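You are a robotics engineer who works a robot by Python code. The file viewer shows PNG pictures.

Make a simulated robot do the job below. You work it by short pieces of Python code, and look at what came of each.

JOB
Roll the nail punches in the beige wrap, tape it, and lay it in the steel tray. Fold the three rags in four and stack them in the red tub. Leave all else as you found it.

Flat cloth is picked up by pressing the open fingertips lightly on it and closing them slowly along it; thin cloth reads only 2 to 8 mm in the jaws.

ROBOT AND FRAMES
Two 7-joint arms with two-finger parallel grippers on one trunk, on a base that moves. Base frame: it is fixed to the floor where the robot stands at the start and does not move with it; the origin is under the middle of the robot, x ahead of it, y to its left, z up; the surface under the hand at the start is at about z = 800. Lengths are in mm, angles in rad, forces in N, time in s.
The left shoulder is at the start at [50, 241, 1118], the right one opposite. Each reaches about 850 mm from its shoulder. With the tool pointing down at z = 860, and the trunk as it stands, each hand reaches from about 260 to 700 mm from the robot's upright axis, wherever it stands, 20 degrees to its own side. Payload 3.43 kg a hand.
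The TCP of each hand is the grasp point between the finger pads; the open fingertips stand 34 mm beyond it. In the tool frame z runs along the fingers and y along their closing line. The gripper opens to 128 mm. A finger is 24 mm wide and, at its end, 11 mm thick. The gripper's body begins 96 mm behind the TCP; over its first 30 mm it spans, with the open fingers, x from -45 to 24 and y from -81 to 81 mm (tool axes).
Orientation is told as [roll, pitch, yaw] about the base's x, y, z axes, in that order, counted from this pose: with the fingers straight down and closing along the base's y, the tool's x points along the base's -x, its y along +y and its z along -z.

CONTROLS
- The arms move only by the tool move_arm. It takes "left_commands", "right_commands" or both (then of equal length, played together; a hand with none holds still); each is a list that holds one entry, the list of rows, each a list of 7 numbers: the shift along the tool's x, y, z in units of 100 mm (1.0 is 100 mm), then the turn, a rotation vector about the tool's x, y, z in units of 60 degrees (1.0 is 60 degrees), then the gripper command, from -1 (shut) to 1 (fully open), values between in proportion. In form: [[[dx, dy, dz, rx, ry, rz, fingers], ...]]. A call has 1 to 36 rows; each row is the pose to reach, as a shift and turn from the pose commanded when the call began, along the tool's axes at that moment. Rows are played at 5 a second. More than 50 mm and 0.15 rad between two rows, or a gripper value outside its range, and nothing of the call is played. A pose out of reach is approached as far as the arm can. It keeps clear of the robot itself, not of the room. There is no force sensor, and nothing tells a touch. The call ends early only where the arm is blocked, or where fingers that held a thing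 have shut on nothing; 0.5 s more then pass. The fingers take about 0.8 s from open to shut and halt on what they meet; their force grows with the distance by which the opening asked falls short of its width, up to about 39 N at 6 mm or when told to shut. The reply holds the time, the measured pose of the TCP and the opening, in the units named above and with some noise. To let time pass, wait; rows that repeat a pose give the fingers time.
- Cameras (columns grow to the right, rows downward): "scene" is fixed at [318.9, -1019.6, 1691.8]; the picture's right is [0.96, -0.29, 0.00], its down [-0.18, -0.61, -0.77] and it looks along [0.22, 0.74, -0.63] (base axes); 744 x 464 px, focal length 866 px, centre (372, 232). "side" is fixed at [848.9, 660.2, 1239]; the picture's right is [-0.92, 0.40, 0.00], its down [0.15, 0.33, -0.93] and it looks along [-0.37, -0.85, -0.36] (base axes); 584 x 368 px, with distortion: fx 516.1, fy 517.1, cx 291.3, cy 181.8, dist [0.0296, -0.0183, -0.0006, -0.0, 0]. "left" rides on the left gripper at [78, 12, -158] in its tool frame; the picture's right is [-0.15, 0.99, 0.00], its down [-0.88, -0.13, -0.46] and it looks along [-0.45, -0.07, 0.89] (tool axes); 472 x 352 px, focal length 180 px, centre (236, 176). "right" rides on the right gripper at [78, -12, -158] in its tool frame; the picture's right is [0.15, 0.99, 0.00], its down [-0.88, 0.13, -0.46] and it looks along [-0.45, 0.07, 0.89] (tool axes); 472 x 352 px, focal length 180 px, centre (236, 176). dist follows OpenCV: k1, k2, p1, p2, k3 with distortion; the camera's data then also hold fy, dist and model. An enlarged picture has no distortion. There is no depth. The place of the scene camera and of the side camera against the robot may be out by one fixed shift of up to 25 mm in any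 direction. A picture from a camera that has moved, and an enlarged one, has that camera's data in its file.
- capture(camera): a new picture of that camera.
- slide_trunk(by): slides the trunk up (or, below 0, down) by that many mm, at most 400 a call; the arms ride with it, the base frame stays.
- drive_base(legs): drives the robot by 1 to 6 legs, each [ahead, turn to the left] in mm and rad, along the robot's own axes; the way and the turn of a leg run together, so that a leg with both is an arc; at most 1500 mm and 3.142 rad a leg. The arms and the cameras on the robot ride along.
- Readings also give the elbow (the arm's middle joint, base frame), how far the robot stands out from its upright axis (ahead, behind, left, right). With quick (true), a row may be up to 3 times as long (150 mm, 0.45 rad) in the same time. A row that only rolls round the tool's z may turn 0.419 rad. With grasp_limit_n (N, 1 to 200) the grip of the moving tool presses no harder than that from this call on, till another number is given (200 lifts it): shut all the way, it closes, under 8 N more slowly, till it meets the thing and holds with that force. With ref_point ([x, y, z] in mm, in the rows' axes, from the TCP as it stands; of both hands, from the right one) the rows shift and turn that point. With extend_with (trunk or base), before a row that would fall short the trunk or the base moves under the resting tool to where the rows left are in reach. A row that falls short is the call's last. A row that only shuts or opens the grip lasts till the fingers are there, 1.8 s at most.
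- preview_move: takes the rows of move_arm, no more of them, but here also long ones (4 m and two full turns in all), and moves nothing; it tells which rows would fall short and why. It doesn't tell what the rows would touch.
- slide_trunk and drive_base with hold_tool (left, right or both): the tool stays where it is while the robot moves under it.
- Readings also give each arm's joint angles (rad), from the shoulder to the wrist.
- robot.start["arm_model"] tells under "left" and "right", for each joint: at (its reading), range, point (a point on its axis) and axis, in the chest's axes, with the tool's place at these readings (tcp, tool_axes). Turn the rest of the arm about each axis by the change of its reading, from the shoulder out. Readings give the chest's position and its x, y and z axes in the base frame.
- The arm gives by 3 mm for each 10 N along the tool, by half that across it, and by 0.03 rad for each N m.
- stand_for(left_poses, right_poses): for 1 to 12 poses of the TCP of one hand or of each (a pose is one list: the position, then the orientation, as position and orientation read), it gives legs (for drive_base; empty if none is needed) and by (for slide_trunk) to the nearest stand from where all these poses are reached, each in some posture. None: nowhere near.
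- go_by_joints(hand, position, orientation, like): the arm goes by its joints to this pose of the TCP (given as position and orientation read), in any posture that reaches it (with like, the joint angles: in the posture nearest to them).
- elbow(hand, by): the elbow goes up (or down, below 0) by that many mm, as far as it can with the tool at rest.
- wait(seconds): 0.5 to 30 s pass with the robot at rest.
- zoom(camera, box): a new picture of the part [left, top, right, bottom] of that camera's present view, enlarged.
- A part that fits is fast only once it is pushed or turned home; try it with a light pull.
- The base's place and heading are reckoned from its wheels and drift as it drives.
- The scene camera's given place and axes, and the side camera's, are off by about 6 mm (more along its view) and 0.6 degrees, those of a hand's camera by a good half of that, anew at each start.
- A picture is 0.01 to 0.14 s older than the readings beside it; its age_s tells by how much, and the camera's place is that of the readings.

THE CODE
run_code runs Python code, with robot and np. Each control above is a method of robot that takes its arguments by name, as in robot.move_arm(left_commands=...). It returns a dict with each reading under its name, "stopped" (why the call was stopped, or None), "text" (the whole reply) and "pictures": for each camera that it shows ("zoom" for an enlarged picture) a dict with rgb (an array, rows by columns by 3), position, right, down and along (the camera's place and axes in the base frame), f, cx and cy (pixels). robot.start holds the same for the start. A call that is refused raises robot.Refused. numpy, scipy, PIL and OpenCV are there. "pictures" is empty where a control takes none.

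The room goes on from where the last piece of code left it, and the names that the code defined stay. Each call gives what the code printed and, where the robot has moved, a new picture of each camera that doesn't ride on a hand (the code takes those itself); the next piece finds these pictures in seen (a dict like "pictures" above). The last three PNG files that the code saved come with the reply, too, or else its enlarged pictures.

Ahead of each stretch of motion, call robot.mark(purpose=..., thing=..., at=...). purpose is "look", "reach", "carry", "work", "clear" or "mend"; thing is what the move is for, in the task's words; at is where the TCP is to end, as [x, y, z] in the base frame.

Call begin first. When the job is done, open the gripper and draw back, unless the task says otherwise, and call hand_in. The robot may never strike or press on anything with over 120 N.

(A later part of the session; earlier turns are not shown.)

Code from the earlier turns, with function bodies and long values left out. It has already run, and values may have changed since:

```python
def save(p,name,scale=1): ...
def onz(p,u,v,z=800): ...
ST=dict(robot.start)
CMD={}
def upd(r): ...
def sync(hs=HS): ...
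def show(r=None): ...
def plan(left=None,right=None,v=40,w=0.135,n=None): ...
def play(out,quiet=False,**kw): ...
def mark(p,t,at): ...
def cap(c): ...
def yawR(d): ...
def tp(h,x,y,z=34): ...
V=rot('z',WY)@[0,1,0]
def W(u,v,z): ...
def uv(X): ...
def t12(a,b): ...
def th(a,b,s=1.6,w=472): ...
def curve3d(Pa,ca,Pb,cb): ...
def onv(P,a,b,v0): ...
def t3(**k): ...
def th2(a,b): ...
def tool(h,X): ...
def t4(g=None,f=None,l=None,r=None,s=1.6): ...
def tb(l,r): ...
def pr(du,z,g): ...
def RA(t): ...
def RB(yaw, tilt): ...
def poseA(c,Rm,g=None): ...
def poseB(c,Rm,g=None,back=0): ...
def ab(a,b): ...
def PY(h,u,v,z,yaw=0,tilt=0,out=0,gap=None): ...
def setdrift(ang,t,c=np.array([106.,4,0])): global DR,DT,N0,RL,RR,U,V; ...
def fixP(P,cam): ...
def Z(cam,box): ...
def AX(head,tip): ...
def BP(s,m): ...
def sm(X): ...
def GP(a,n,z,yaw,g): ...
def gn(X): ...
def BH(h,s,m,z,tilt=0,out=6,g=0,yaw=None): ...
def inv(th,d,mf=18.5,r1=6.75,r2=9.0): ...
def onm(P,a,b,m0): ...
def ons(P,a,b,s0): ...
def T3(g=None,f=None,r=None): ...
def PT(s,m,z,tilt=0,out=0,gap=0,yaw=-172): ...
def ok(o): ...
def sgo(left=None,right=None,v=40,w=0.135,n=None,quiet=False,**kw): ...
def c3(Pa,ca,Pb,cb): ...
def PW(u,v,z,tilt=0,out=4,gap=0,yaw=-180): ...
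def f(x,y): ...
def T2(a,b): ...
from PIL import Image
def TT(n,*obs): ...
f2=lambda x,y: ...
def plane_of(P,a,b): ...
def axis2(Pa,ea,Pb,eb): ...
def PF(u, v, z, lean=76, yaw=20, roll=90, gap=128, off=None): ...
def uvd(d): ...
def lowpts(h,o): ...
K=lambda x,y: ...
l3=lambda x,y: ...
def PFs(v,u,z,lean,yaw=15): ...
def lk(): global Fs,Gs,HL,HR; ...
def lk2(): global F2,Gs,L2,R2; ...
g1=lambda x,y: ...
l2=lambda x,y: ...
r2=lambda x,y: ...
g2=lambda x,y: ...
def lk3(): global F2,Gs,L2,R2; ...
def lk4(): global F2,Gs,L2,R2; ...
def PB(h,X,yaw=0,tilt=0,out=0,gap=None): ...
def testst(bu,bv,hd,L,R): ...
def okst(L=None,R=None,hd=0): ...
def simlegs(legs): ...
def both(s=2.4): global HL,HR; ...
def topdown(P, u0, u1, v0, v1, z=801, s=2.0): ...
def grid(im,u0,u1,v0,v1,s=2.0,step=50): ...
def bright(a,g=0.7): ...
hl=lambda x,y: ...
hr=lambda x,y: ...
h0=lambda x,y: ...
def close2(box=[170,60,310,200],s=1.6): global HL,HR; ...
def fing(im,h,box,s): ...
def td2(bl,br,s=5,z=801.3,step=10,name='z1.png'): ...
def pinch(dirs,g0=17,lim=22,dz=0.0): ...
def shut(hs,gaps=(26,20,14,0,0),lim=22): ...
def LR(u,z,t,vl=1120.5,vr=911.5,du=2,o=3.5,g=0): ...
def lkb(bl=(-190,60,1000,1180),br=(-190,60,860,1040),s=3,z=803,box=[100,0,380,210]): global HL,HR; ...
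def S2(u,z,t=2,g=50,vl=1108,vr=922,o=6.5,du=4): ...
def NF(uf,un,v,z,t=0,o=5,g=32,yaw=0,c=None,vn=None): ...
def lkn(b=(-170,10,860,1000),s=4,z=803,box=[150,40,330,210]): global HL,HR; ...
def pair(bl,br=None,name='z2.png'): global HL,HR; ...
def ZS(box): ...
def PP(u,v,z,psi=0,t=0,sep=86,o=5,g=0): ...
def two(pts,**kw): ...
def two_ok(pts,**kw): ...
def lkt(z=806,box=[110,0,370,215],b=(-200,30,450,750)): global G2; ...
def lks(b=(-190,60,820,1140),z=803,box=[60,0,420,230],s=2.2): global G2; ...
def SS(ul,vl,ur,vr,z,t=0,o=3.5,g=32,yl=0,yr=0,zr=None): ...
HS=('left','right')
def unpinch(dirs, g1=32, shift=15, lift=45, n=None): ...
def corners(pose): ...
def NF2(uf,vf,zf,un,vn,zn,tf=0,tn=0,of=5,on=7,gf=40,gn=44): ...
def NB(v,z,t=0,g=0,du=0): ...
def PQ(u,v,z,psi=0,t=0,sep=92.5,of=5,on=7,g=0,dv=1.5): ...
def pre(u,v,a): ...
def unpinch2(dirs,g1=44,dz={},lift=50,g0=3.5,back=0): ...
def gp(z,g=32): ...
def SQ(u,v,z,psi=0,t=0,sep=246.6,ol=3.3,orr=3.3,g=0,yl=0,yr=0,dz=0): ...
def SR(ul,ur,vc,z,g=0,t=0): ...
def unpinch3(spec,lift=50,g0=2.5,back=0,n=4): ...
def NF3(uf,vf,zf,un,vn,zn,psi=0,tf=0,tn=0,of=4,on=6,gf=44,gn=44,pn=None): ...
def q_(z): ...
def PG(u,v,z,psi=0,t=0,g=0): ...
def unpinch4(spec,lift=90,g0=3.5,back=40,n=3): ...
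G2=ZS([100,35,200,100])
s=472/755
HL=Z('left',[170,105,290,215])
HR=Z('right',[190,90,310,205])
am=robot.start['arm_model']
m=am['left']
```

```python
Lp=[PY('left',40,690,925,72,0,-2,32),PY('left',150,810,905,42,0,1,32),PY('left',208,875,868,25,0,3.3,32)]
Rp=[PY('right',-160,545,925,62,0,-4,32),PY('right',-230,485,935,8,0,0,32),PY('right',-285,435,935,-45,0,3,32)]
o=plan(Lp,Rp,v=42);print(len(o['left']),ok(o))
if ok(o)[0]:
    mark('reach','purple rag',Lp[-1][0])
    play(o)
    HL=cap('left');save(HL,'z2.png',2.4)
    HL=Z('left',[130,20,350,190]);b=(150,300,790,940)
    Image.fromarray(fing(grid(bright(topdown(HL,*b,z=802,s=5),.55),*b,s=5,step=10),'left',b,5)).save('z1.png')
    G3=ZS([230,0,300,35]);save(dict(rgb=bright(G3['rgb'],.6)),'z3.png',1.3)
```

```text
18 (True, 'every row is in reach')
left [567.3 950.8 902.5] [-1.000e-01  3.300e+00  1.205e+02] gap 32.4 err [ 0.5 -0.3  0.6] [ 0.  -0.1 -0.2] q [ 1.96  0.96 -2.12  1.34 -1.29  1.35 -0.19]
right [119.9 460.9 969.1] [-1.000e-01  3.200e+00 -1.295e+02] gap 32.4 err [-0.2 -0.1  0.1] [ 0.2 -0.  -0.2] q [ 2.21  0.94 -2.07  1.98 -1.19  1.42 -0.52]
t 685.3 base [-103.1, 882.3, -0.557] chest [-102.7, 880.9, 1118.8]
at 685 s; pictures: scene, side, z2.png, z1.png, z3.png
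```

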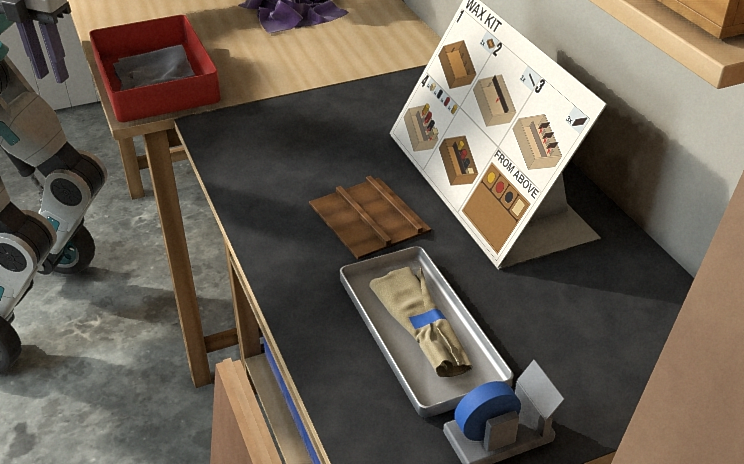

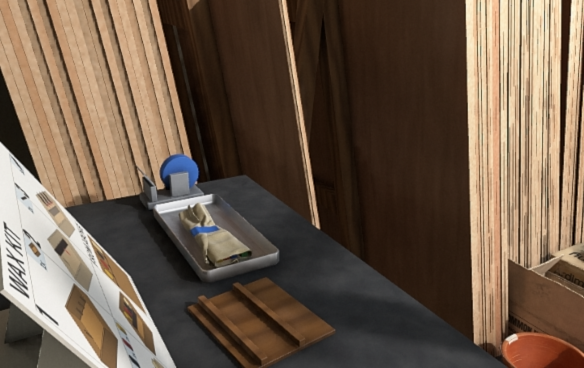

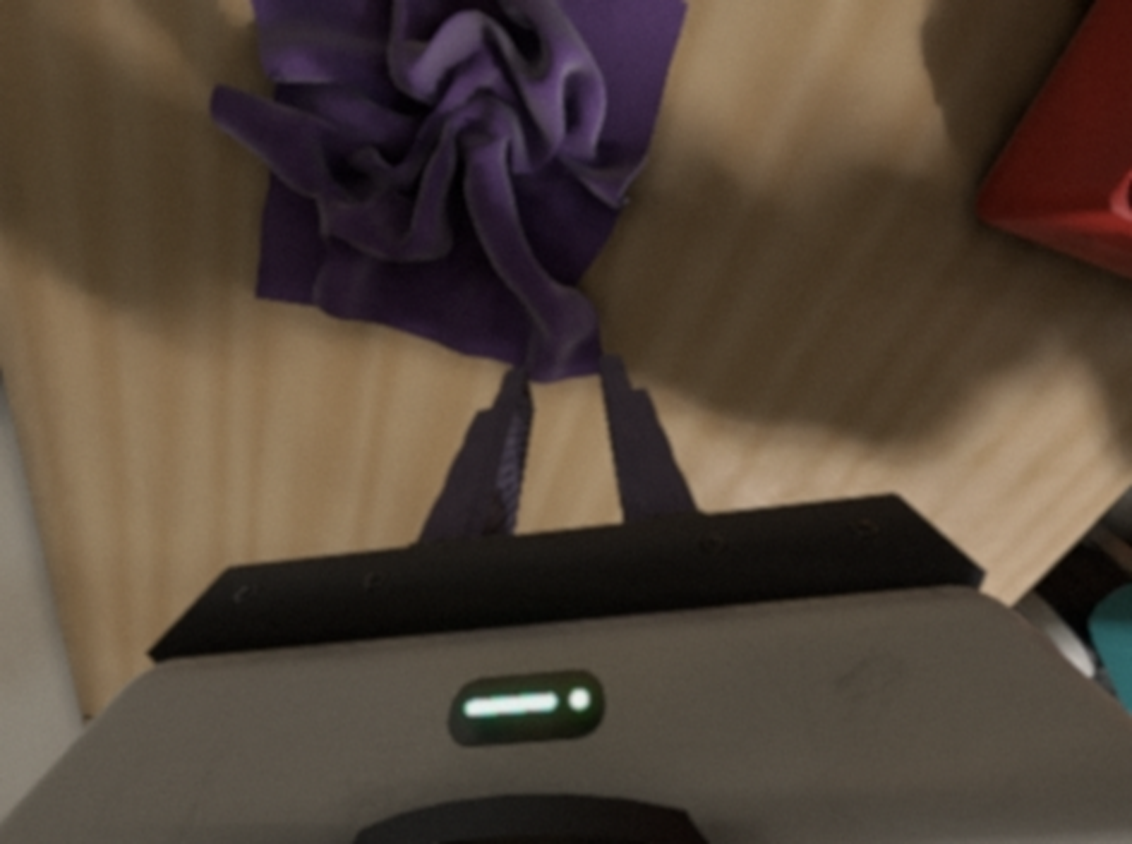

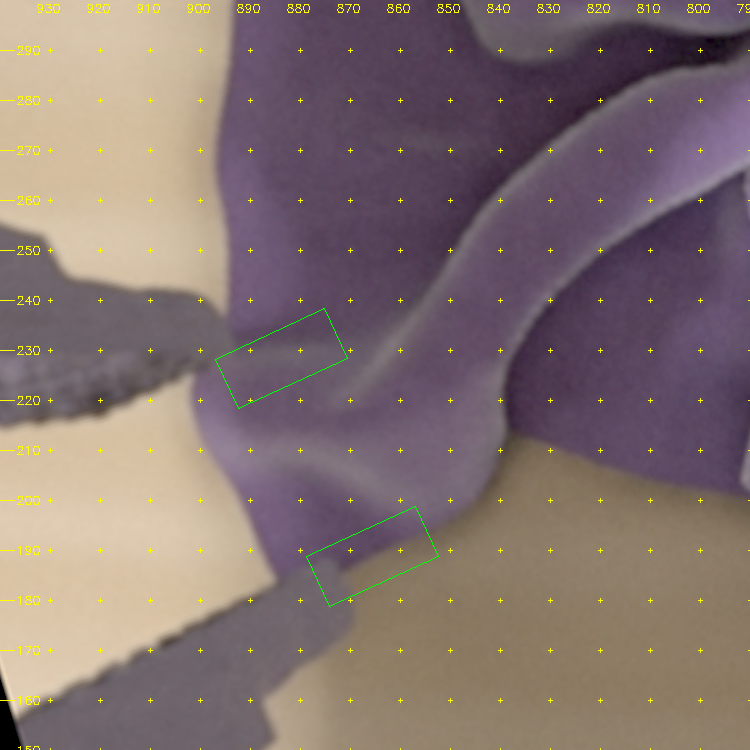

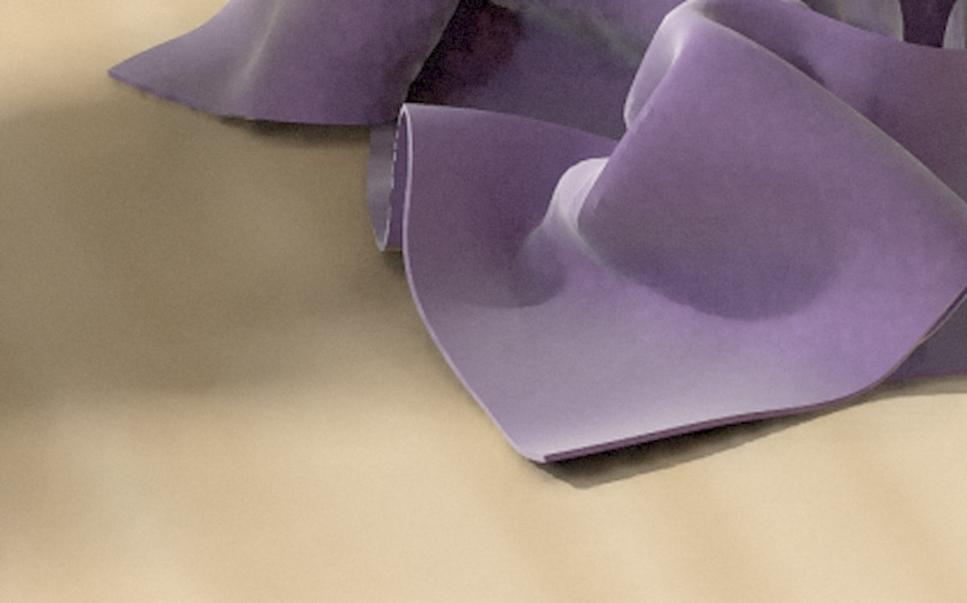

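```python
def q_(z): return PY('left',206.8,876.3,z,25,0,3.3,31)
mark('reach','purple rag',q_(801)[0])
sgo(left=[q_(825),q_(808),q_(800.8)],v=[30,12,7])
mark('work','purple rag',q_(801)[0])
play(plan([(None,None,g) for g in (25,19)]),grasp_limit_n=22)
HL=Z('left',[185,85,295,195]);save(dict(rgb=bright(HL['rgb'],.5)),'z1.png',1.8)
```

```text
left [565.8 952.1 836.2] [ -0.2   3.2 120.7] gap 29.5 err [ 0.4 -0.1  1.5] [ 0.2 -0.1  0. ] q [ 1.84  0.95 -2.17  1.34 -1.31  1.2  -0.19]
right [119.8 461.1 968.8] [  -0.2    3.2 -129.4] gap 32.4 err [-0.3  0.1 -0.2] [ 0.3  0.  -0.1] q [ 2.21  0.94 -2.07  1.98 -1.19  1.42 -0.52]
t 687.1 base [-103.1, 882.4, -0.557] chest [-103.0, 880.8, 1119.7]
left [566.2 952.1 836.2] [ -0.3   3.3 120.7] gap 16.9 err [ 0.8 -0.1  1.5] [ 0.1 -0.3  0. ] q [ 1.84  0.95 -2.17  1.34 -1.31  1.2  -0.18]
right [119.8 461.1 968.8] [-1.000e-01  3.200e+00 -1.294e+02] gap 32.4 err [-0.3  0.1 -0.2] [ 0.2 -0.  -0.1] q [ 2.21  0.94 -2.07  1.98 -1.19  1.42 -0.52]
t 688.3 base [-103.1, 882.4, -0.557] chest [-103.0, 880.8, 1119.7]
at 688 s; pictures: scene, side, z1.png
```

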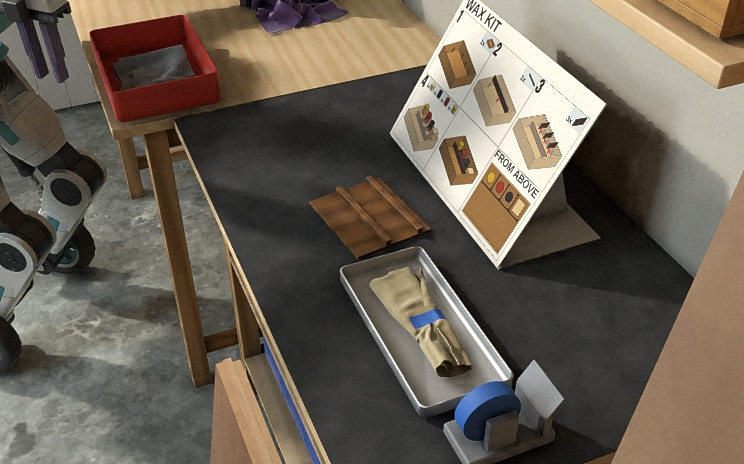

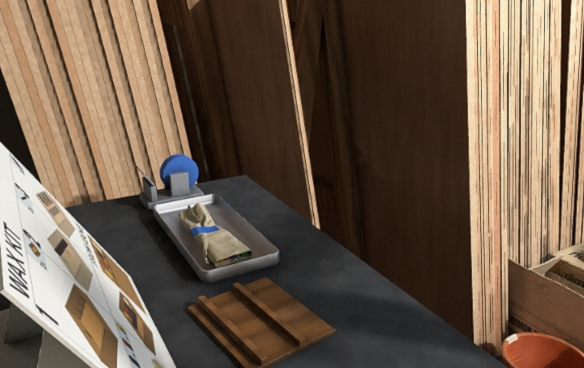

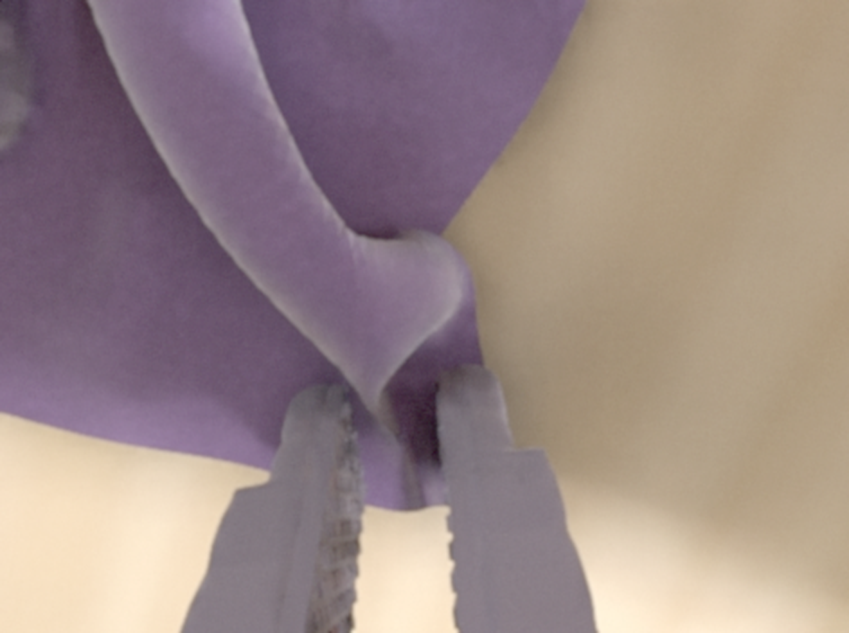

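```python
shut(['left'],gaps=(12,0))
if ST['left_finger_gap']>1.2:
    pts=[PY('left',204,884,814,22,-5,4,0),PY('left',192,925,820,10,-30,8,0)]
    wr=uv(pts[-1][0]-236*pts[-1][1][:,2]);print('wrist',wr,np.linalg.norm(wr-np.array([-485+7,1118-10,1118])))
    mark('carry','purple rag',pts[-1][0])
    sgo(left=pts,v=[12,20],quiet=True)
    HL=cap('left');save(HL,'z2.png',2)
    G3=ZS([225,0,355,45]);save(dict(rgb=bright(G3['rgb'],.6)),'z3.png',1.3)
    show()
```

```text
left [565.6 952.  836.5] [ -0.4   3.4 120.7] gap 2.9 err [ 0.2 -0.2  1.8] [ 0.1 -0.4  0. ] q [ 1.84  0.95 -2.17  1.34 -1.32  1.19 -0.18]
right [119.8 461.  968.8] [  -0.2    3.2 -129.4] gap 32.4 err [-0.3  0.  -0.2] [ 0.3  0.  -0.1] q [ 2.21  0.94 -2.07  1.98 -1.19  1.42 -0.52]
t 690.2 base [-103.1, 882.3, -0.557] chest [-103.0, 880.8, 1119.7]
wrist [  53.8  938.8 1051.6] 562.0043060333256
left [529.5 997.3 849.6] [-30.2   6.6 101.8] gap 2.9 err [ 0.1 -0.2  0.4] [0.3 0.1 0.1] q [ 1.83  1.33 -2.09  2.04 -2.2   1.18  0.11]
right [120.1 460.9 968.5] [  -0.2    3.2 -129.4] gap 32.4 err [ 0.  -0.1 -0.5] [ 0.3  0.  -0.1] q [ 2.21  0.94 -2.08  1.98 -1.2   1.41 -0.52]
t 692.0 base [-103.0, 882.3, -0.557] chest [-102.6, 880.6, 1120.6]
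at 692 s; pictures: scene, side, z2.png, z3.png
```

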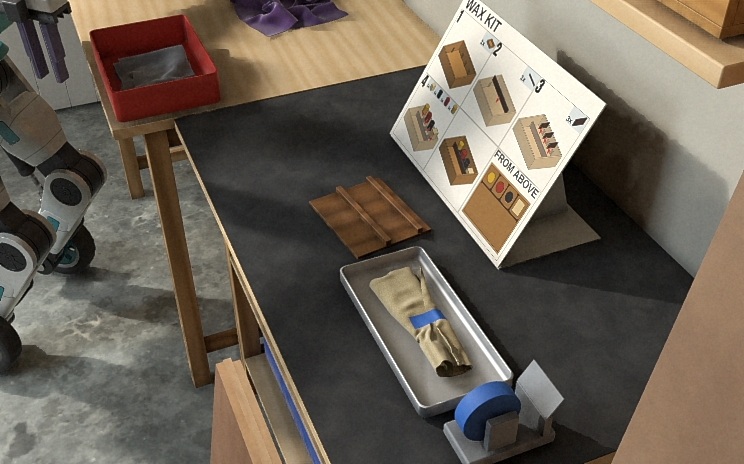

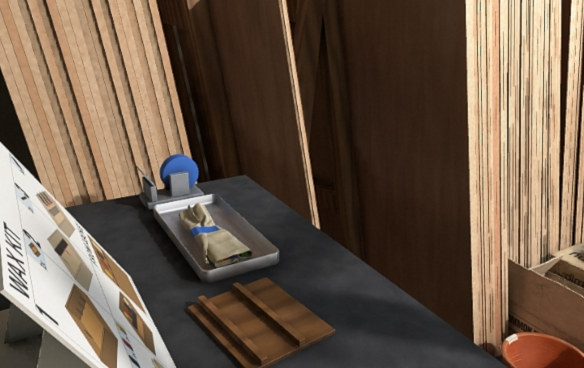

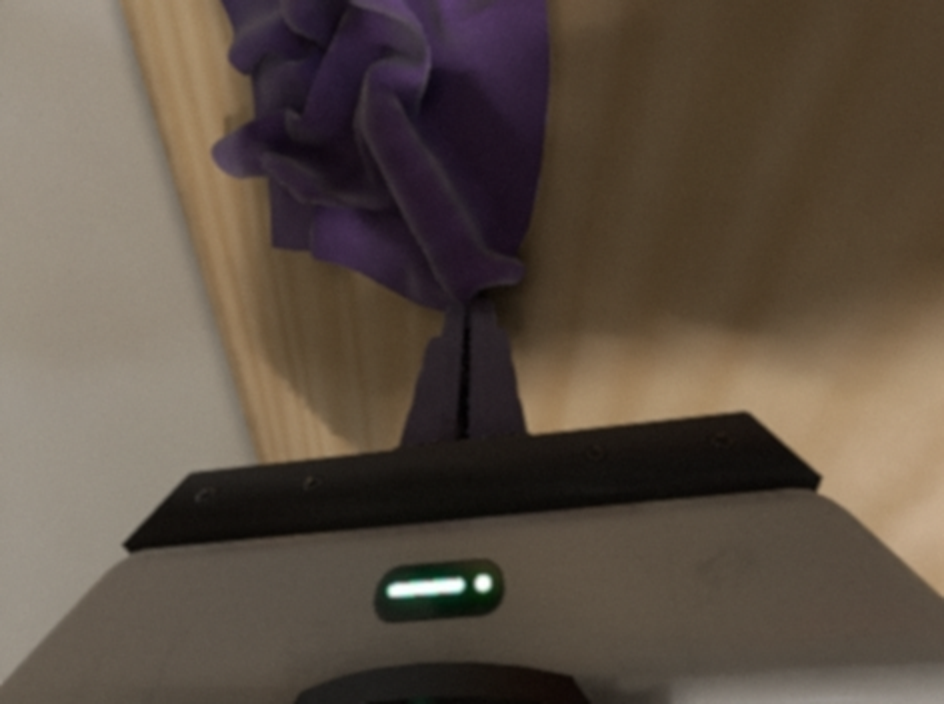

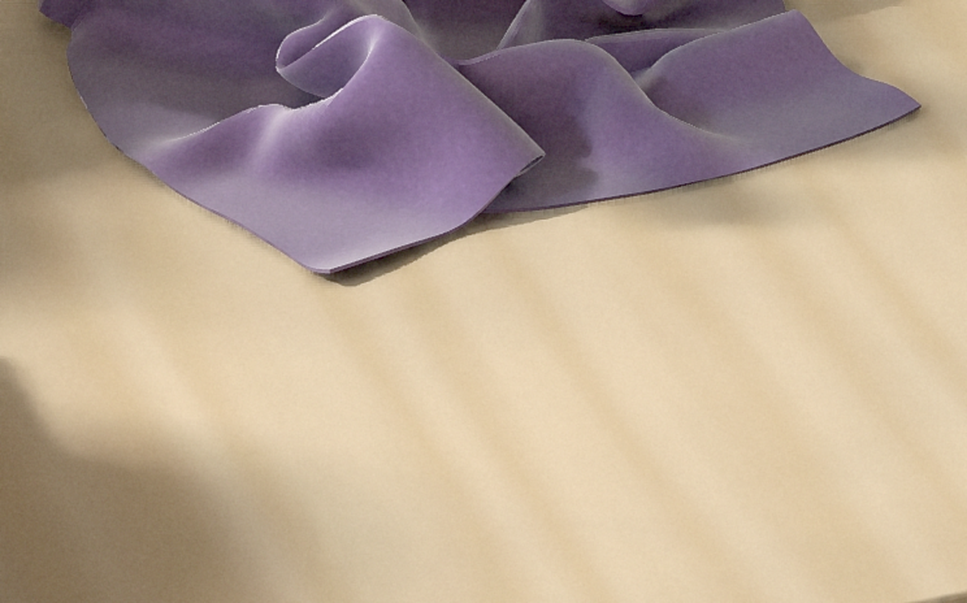

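```python
mark('reach','purple rag',W(-5,730,969))
r=robot.drive_base(legs=[[0,0.92]],hold_tool='left');upd(r);sync();show(r)
print(uv(tp('left',0,0)),uv(tp('right',0,0)))
both()
b=(120,440,650,980)
Image.fromarray(np.hstack([fing(grid(bright(topdown(Q,*b,z=802,s=2.3),.55),*b,s=2.3),h,b,2.3) for h,Q in (('left',HL),('right',HR))])).save('z3.png')
```

```text
left [ 525.  1020.5  849. ] [-30.2   7.1 103.8] gap 2.9 err [0. 0. 0.] [0. 0. 0.] q [ 1.57 -0.17 -1.84  0.88 -1.8   0.96 -0.5 ]
right [368.5 820.4 969. ] [ -0.2   3.1 -74.6] gap 32.4 err [0. 0. 0.] [0. 0. 0.] q [ 2.2   0.94 -2.06  1.97 -1.19  1.43 -0.51]
t 700.4 base [-101.5, 885.0, 0.406] chest [-102.8, 880.9, 1117.2]
[190.  948.8 819.8] [ -3.6 768.4 935. ]
at 700 s; pictures: scene, side, z1.png, z2.png, z3.png
```

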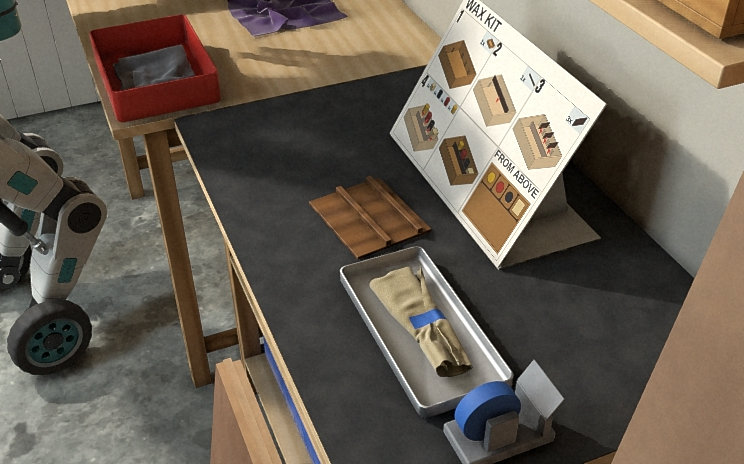

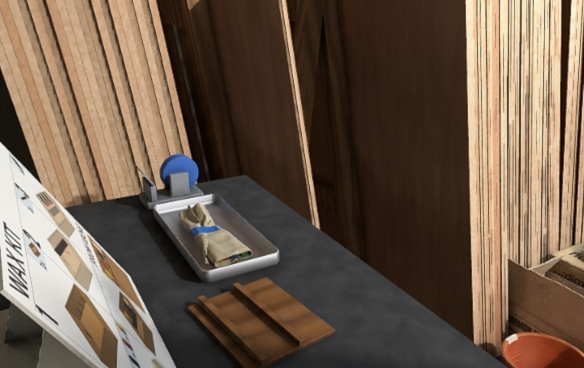

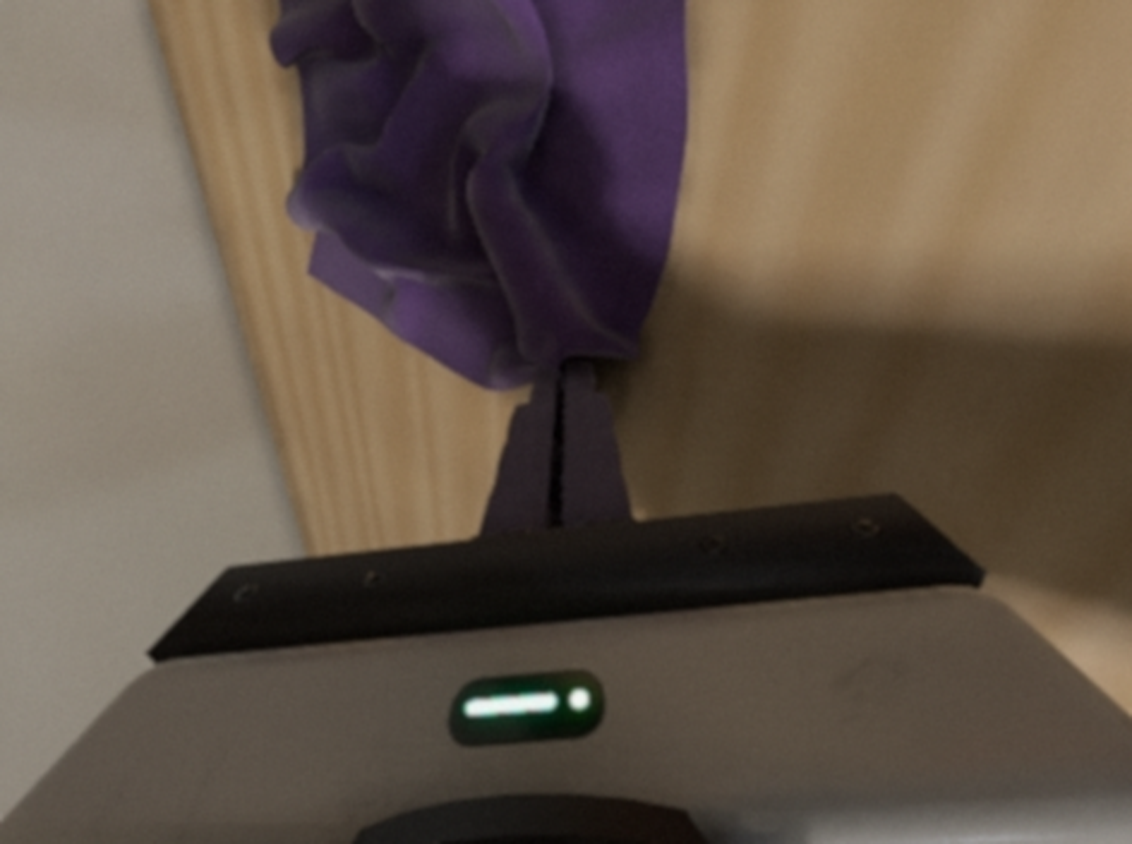

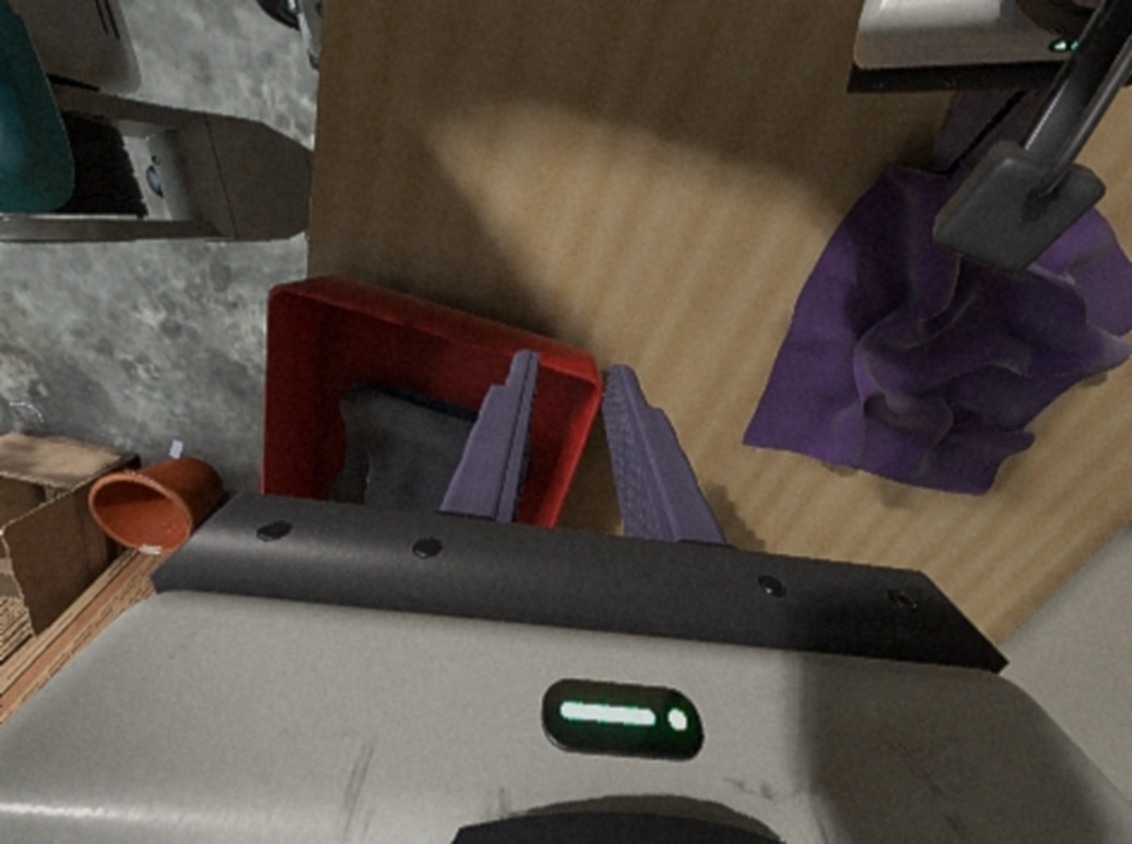

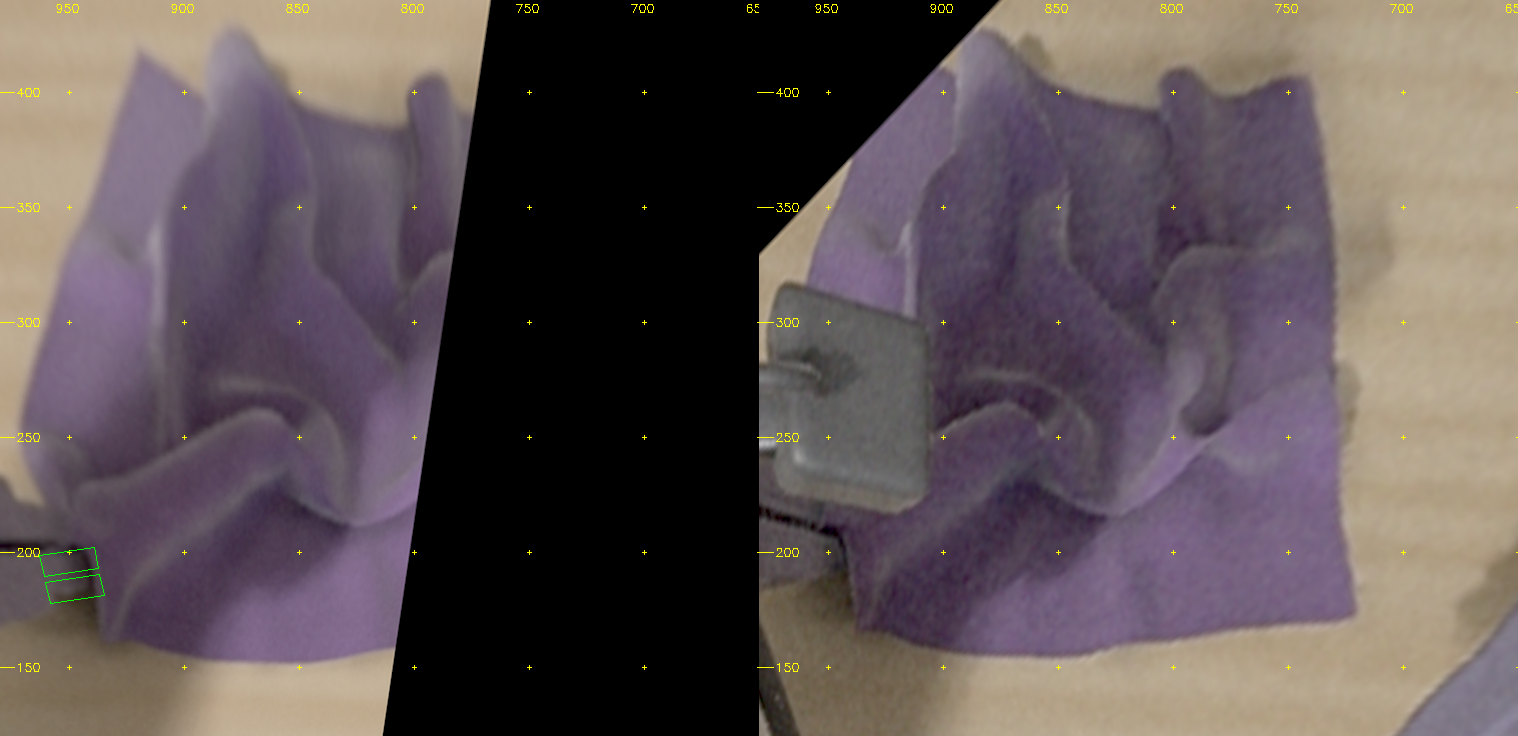

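```python
pts=[PY('right',110,745,905,8,0,3.3,34),PY('right',180,741,860,6,0,3.3,34),PY('right',192,740,824,6,0,3.3,34)]
mark('reach','purple rag',pts[-1][0])
sgo(right=pts,v=[40,36,22])
HR=Z('right',[170,60,310,200]);b=(140,260,690,810)
Image.fromarray(fing(grid(bright(topdown(HR,*b,z=802,s=6),.55),*b,s=6,step=10),'right',b,6)).save('z1.png')
```

```text
left [ 525.  1020.4  849.2] [-30.2   7.1 103.8] gap 2.9 err [ 0.  -0.1  0.2] [0. 0. 0.] q [ 1.56 -0.17 -1.84  0.88 -1.8   0.96 -0.5 ]
right [565.9 811.6 858.4] [  0.   3. -78.] gap 32.4 err [0.2 0.1 0.5] [-0.3 -0.1  0.3] q [ 1.77  0.65 -2.07  1.07 -1.2   1.3  -1.06]
t 702.4 base [-101.5, 885.0, 0.406] chest [-102.9, 880.9, 1118.0]
at 702 s; pictures: scene, side, z1.png
```

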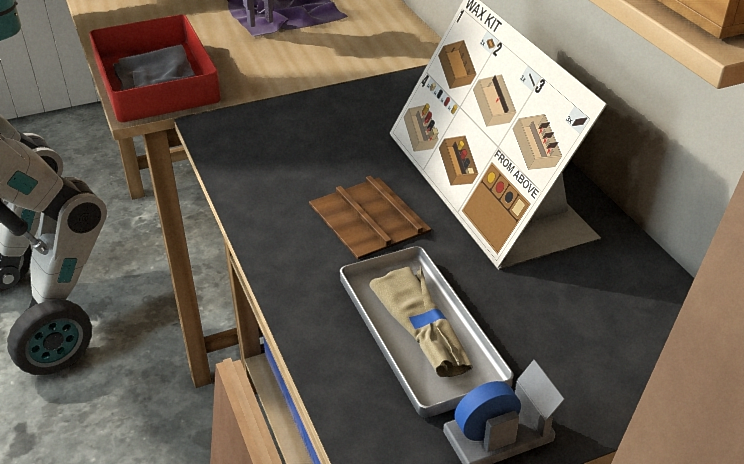

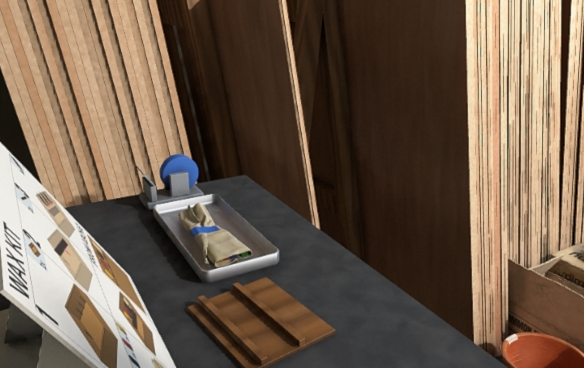

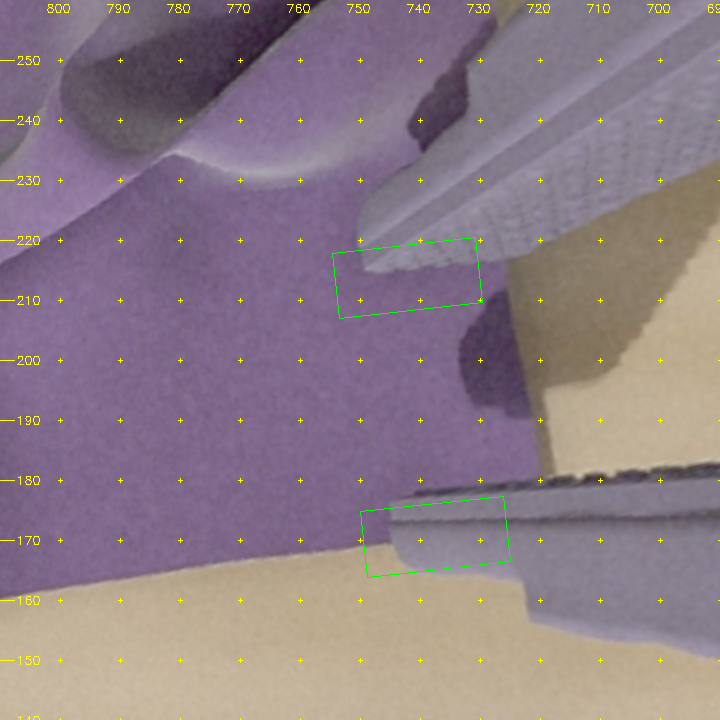

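```python
def q_(z): return PY('right',193,739.7,z,6.5,0,3.3,36)
sgo(right=[q_(808),q_(800.8)],v=[16,7])
mark('work','purple rag',q_(801)[0])
play(plan(right=[(None,None,g) for g in (30,24,18)]),grasp_limit_n=22)
HR=Z('right',[185,85,295,195]);save(dict(rgb=bright(HR['rgb'],.5)),'z1.png',1.8)
```

```text
left [ 524.8 1020.5  849.4] [-30.2   7.1 103.8] gap 2.9 err [-0.2  0.   0.4] [0. 0. 0.] q [ 1.56 -0.17 -1.84  0.88 -1.8   0.96 -0.5 ]
right [566.8 811.3 836.2] [  0.1   3.  -78. ] gap 35.6 err [ 0.  -0.1  1.5] [-0.3 -0.2 -0.2] q [ 1.73  0.65 -2.07  1.05 -1.21  1.26 -1.06]
t 703.4 base [-101.5, 884.9, 0.406] chest [-103.1, 880.9, 1118.1]
left [ 524.9 1020.5  849.3] [-30.2   7.1 103.8] gap 2.9 err [-0.1  0.   0.3] [0. 0. 0.] q [ 1.56 -0.17 -1.84  0.88 -1.8   0.96 -0.5 ]
right [567.4 811.7 836.3] [ -0.1   3.  -78. ] gap 17.6 err [0.6 0.3 1.6] [-0.3  0.  -0.2] q [ 1.72  0.64 -2.06  1.04 -1.2   1.27 -1.07]
t 705.3 base [-101.5, 885.0, 0.406] chest [-103.0, 880.9, 1118.0]
at 705 s; pictures: scene, side, z1.png
```

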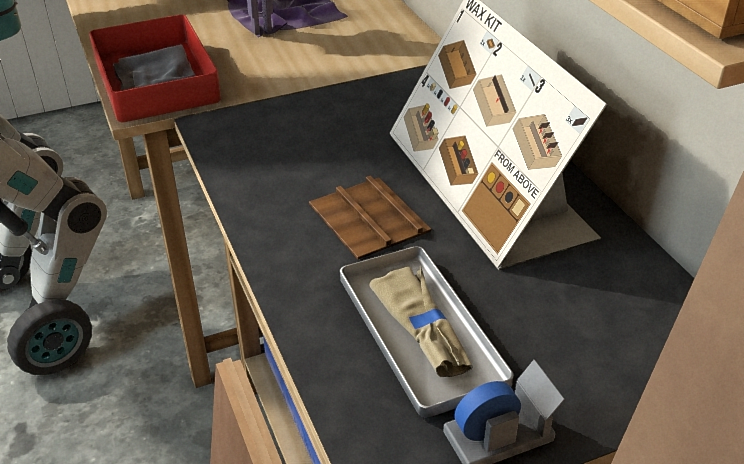

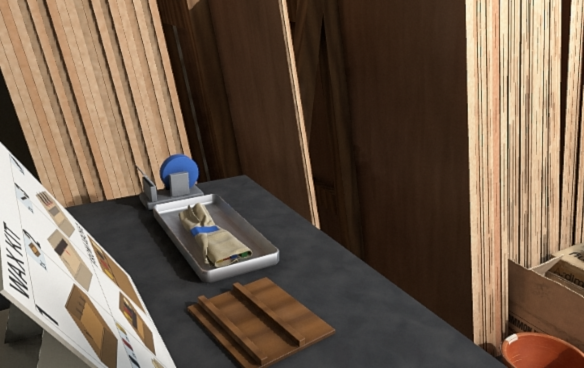

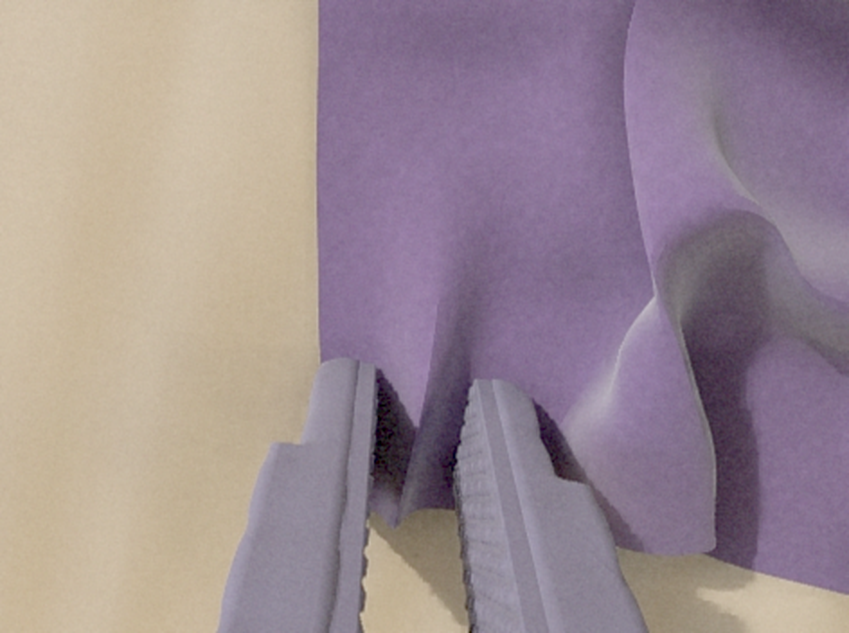

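```python
shut(['right'],gaps=(12,0))
pts=[(PY('left',178,958,850,8,-27,7,0),PY('right',184,748,840,6,-2,3.3,0)),
     (PY('left',140,1015,945,5,-20,5,0),PY('right',145,798,945,4,-10,3.3,0)),
     (PY('left',50,1100,1040,2,-10,4,0),PY('right',55,878,1040,2,-7,3.3,0)),
     SQ(-110,1045,1090,0,0,226)]
vv=[18,34,36,36]
res=two_ok(pts,v=vv);print(res)
if res[1][0] and ST['right_finger_gap']>1.2:
    mark('carry','purple rag',pts[-1][0][0])
    two(pts,v=vv)
    both()
```

```text
left [ 524.9 1020.5  849.3] [-30.2   7.1 103.8] gap 2.9 err [-0.1  0.   0.3] [0. 0. 0.] q [ 1.56 -0.17 -1.84  0.88 -1.8   0.96 -0.5 ]
right [566.5 811.3 836.2] [  0.1   3.  -77.9] gap 2.2 err [-0.3 -0.1  1.5] [-0.3 -0.2 -0.2] q [ 1.73  0.65 -2.07  1.06 -1.21  1.26 -1.06]
t 706.8 base [-101.5, 885.0, 0.406] chest [-103.0, 880.9, 1118.0]
(17, (True, 'every row is in reach'))
left [ 223.3 1201.5 1124.3] [ 0.   3.4 95.5] gap 2.9 err [0.4 0.3 0.4] [-0.1 -0.  -0.2] q [ 2.16  0.65 -1.6   1.6  -1.03  1.84 -0.85]
right [ 245.4  972.1 1124.2] [  0.2   3.4 -83.9] gap 2.5 err [-0.5 -0.3  0.3] [ 0.1 -0.2  0.4] q [ 2.42  0.4  -1.78  1.73 -0.78  1.55 -0.02]
t 710.7 base [-101.5, 885.0, 0.406] chest [-102.6, 880.8, 1116.3]
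at 711 s; pictures: scene, side, z1.png, z2.png
```

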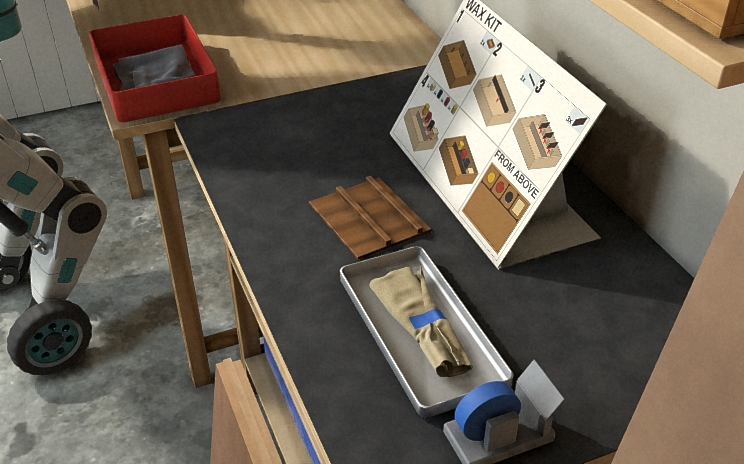

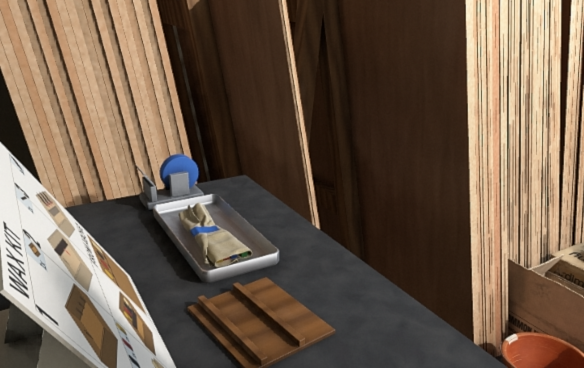

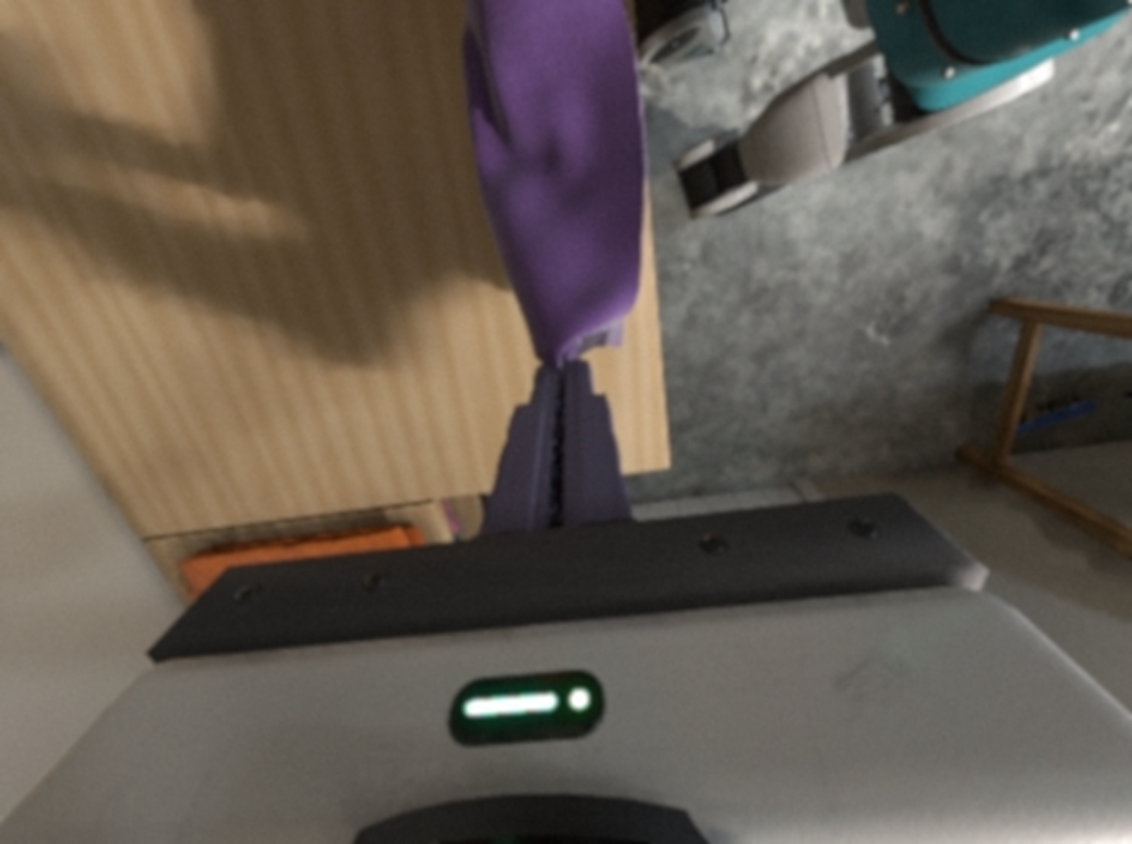

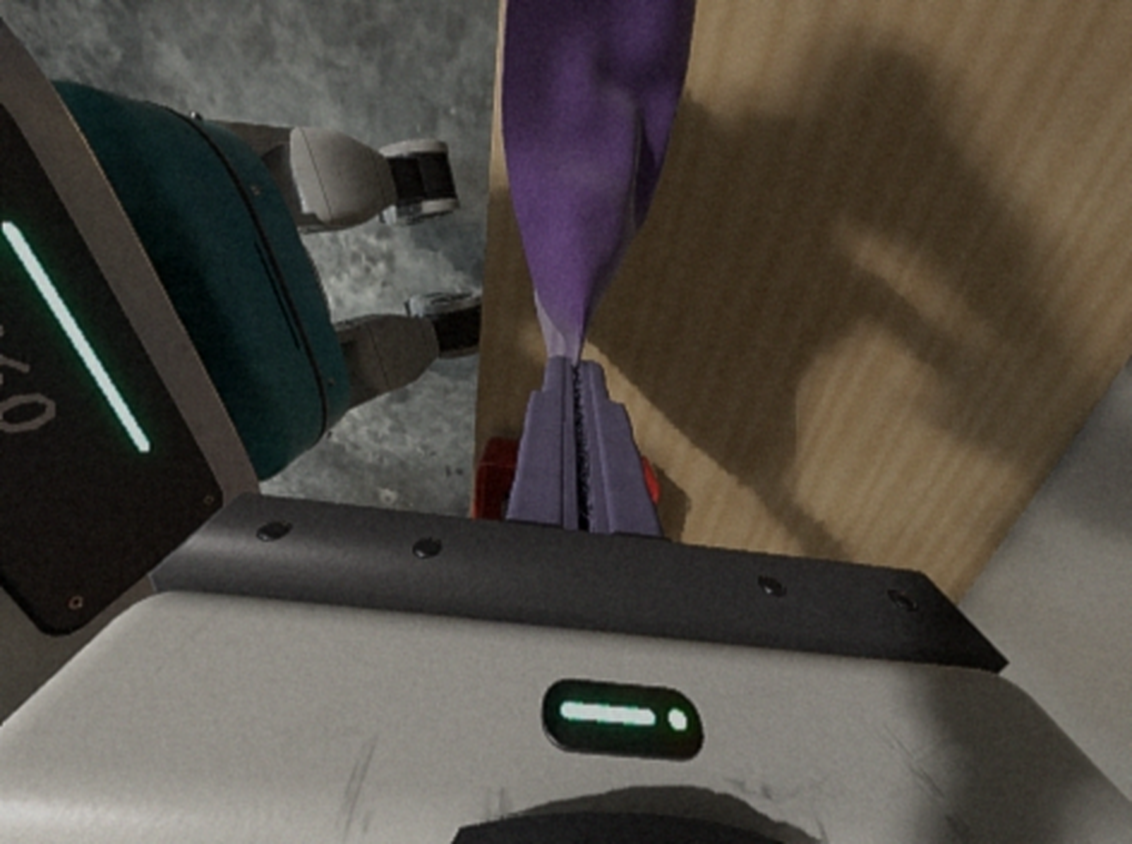

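```python
for z in (1090,1075):
    a=np.array([uv(onz(HL,x/2.4,y/2.4,z)) for x,y in [(565,362),(585,335),(635,305),(642,250),(645,170),(640,80),(628,0)]])
    b=np.array([uv(onz(HR,x/2.4,y/2.4,z)) for x,y in [(553,355),(535,290),(512,200),(503,100),(507,0)]])
    print(a[:,:2],b[:,:2])
    pl=np.vstack([a,b[::-1]]);print(np.linalg.norm(np.diff(pl,axis=0),axis=1).sum())
pair([170,20,310,170])
```

```text
[[-111.3 1147.2]
 [-122.2 1136. ]
 [-146.  1126. ]
 [-150.9 1103.7]
 [-154.3 1074.5]
 [-154.7 1045.3]
 [-152.4 1022.2]] [[-118.4  944.9]
 [-130.3  972.6]
 [-143.9 1006.1]
 [-150.6 1038.8]
 [-152.  1067.5]]
319.80878667124074
[[-110.5 1151.4]
 [-122.3 1139.3]
 [-147.8 1128.5]
 [-153.1 1104.6]
 [-156.8 1073.1]
 [-157.2 1041.7]
 [-154.7 1016.8]] [[-118.1  940.9]
 [-130.9  970.7]
 [-145.5 1006.7]
 [-152.8 1041.9]
 [-154.2 1072.8]]
351.38238977535684
at 714 s; pictures: z2.png
```

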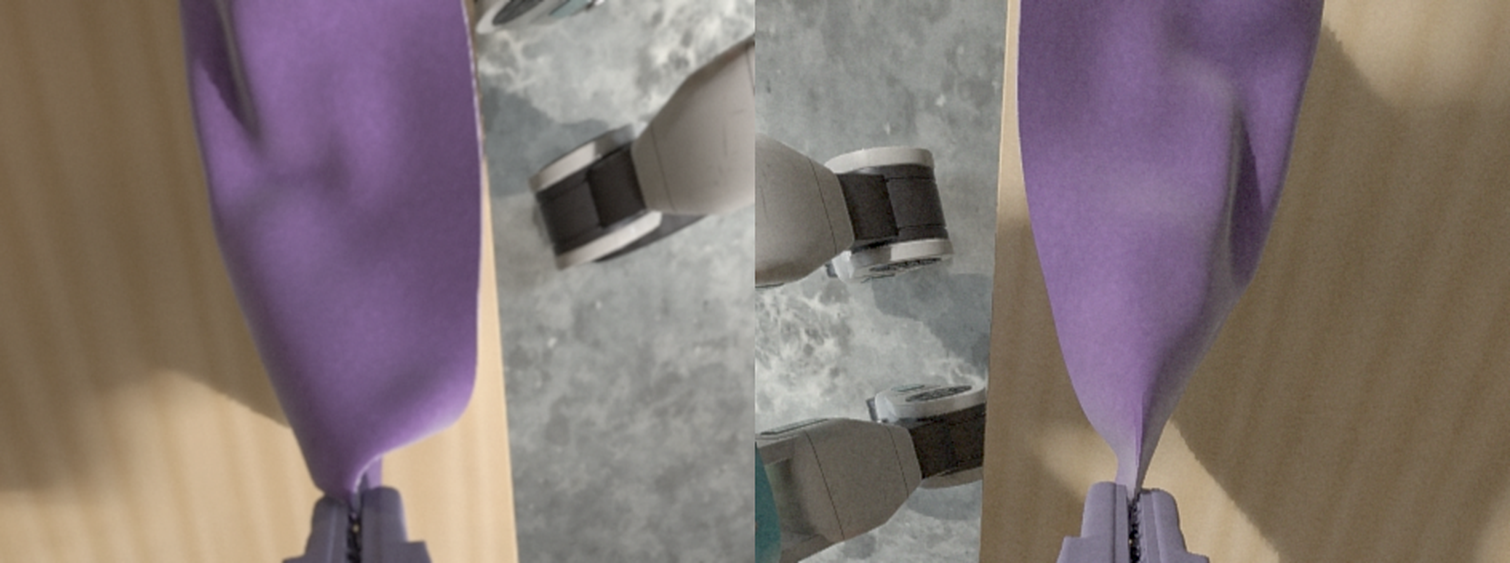

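```python
SEP=251
q=SQ(-165,1045,1078,0,0,SEP)
mark('carry','purple rag',q[0][0])
two([q],v=16)
pair([150,0,330,180]);both_=None
HLf=cap('left');HRf=cap('right')
Image.fromarray(np.hstack([bright(HLf['rgb'],.7),bright(HRf['rgb'],.6)])).resize((1510,563),Image.LANCZOS).save('z1.png')
```

```text
left [ 166.8 1208.2 1112.2] [ 0.   3.4 95.6] gap 2.9 err [-0.1  0.1  0.3] [-0.1 -0.  -0.1] q [ 2.18  0.82 -1.57  1.83 -0.99  1.83 -0.77]
right [ 192.9  954.5 1112. ] [  0.1   3.5 -84.4] gap 2.5 err [0.5 0.  0.1] [ 0.2 -0.1 -0.1] q [ 2.48  0.44 -1.75  1.92 -0.73  1.47  0.12]
t 715.3 base [-101.5, 885.0, 0.406] chest [-102.7, 880.9, 1117.0]
at 716 s; pictures: scene, side, z2.png, z1.png
```

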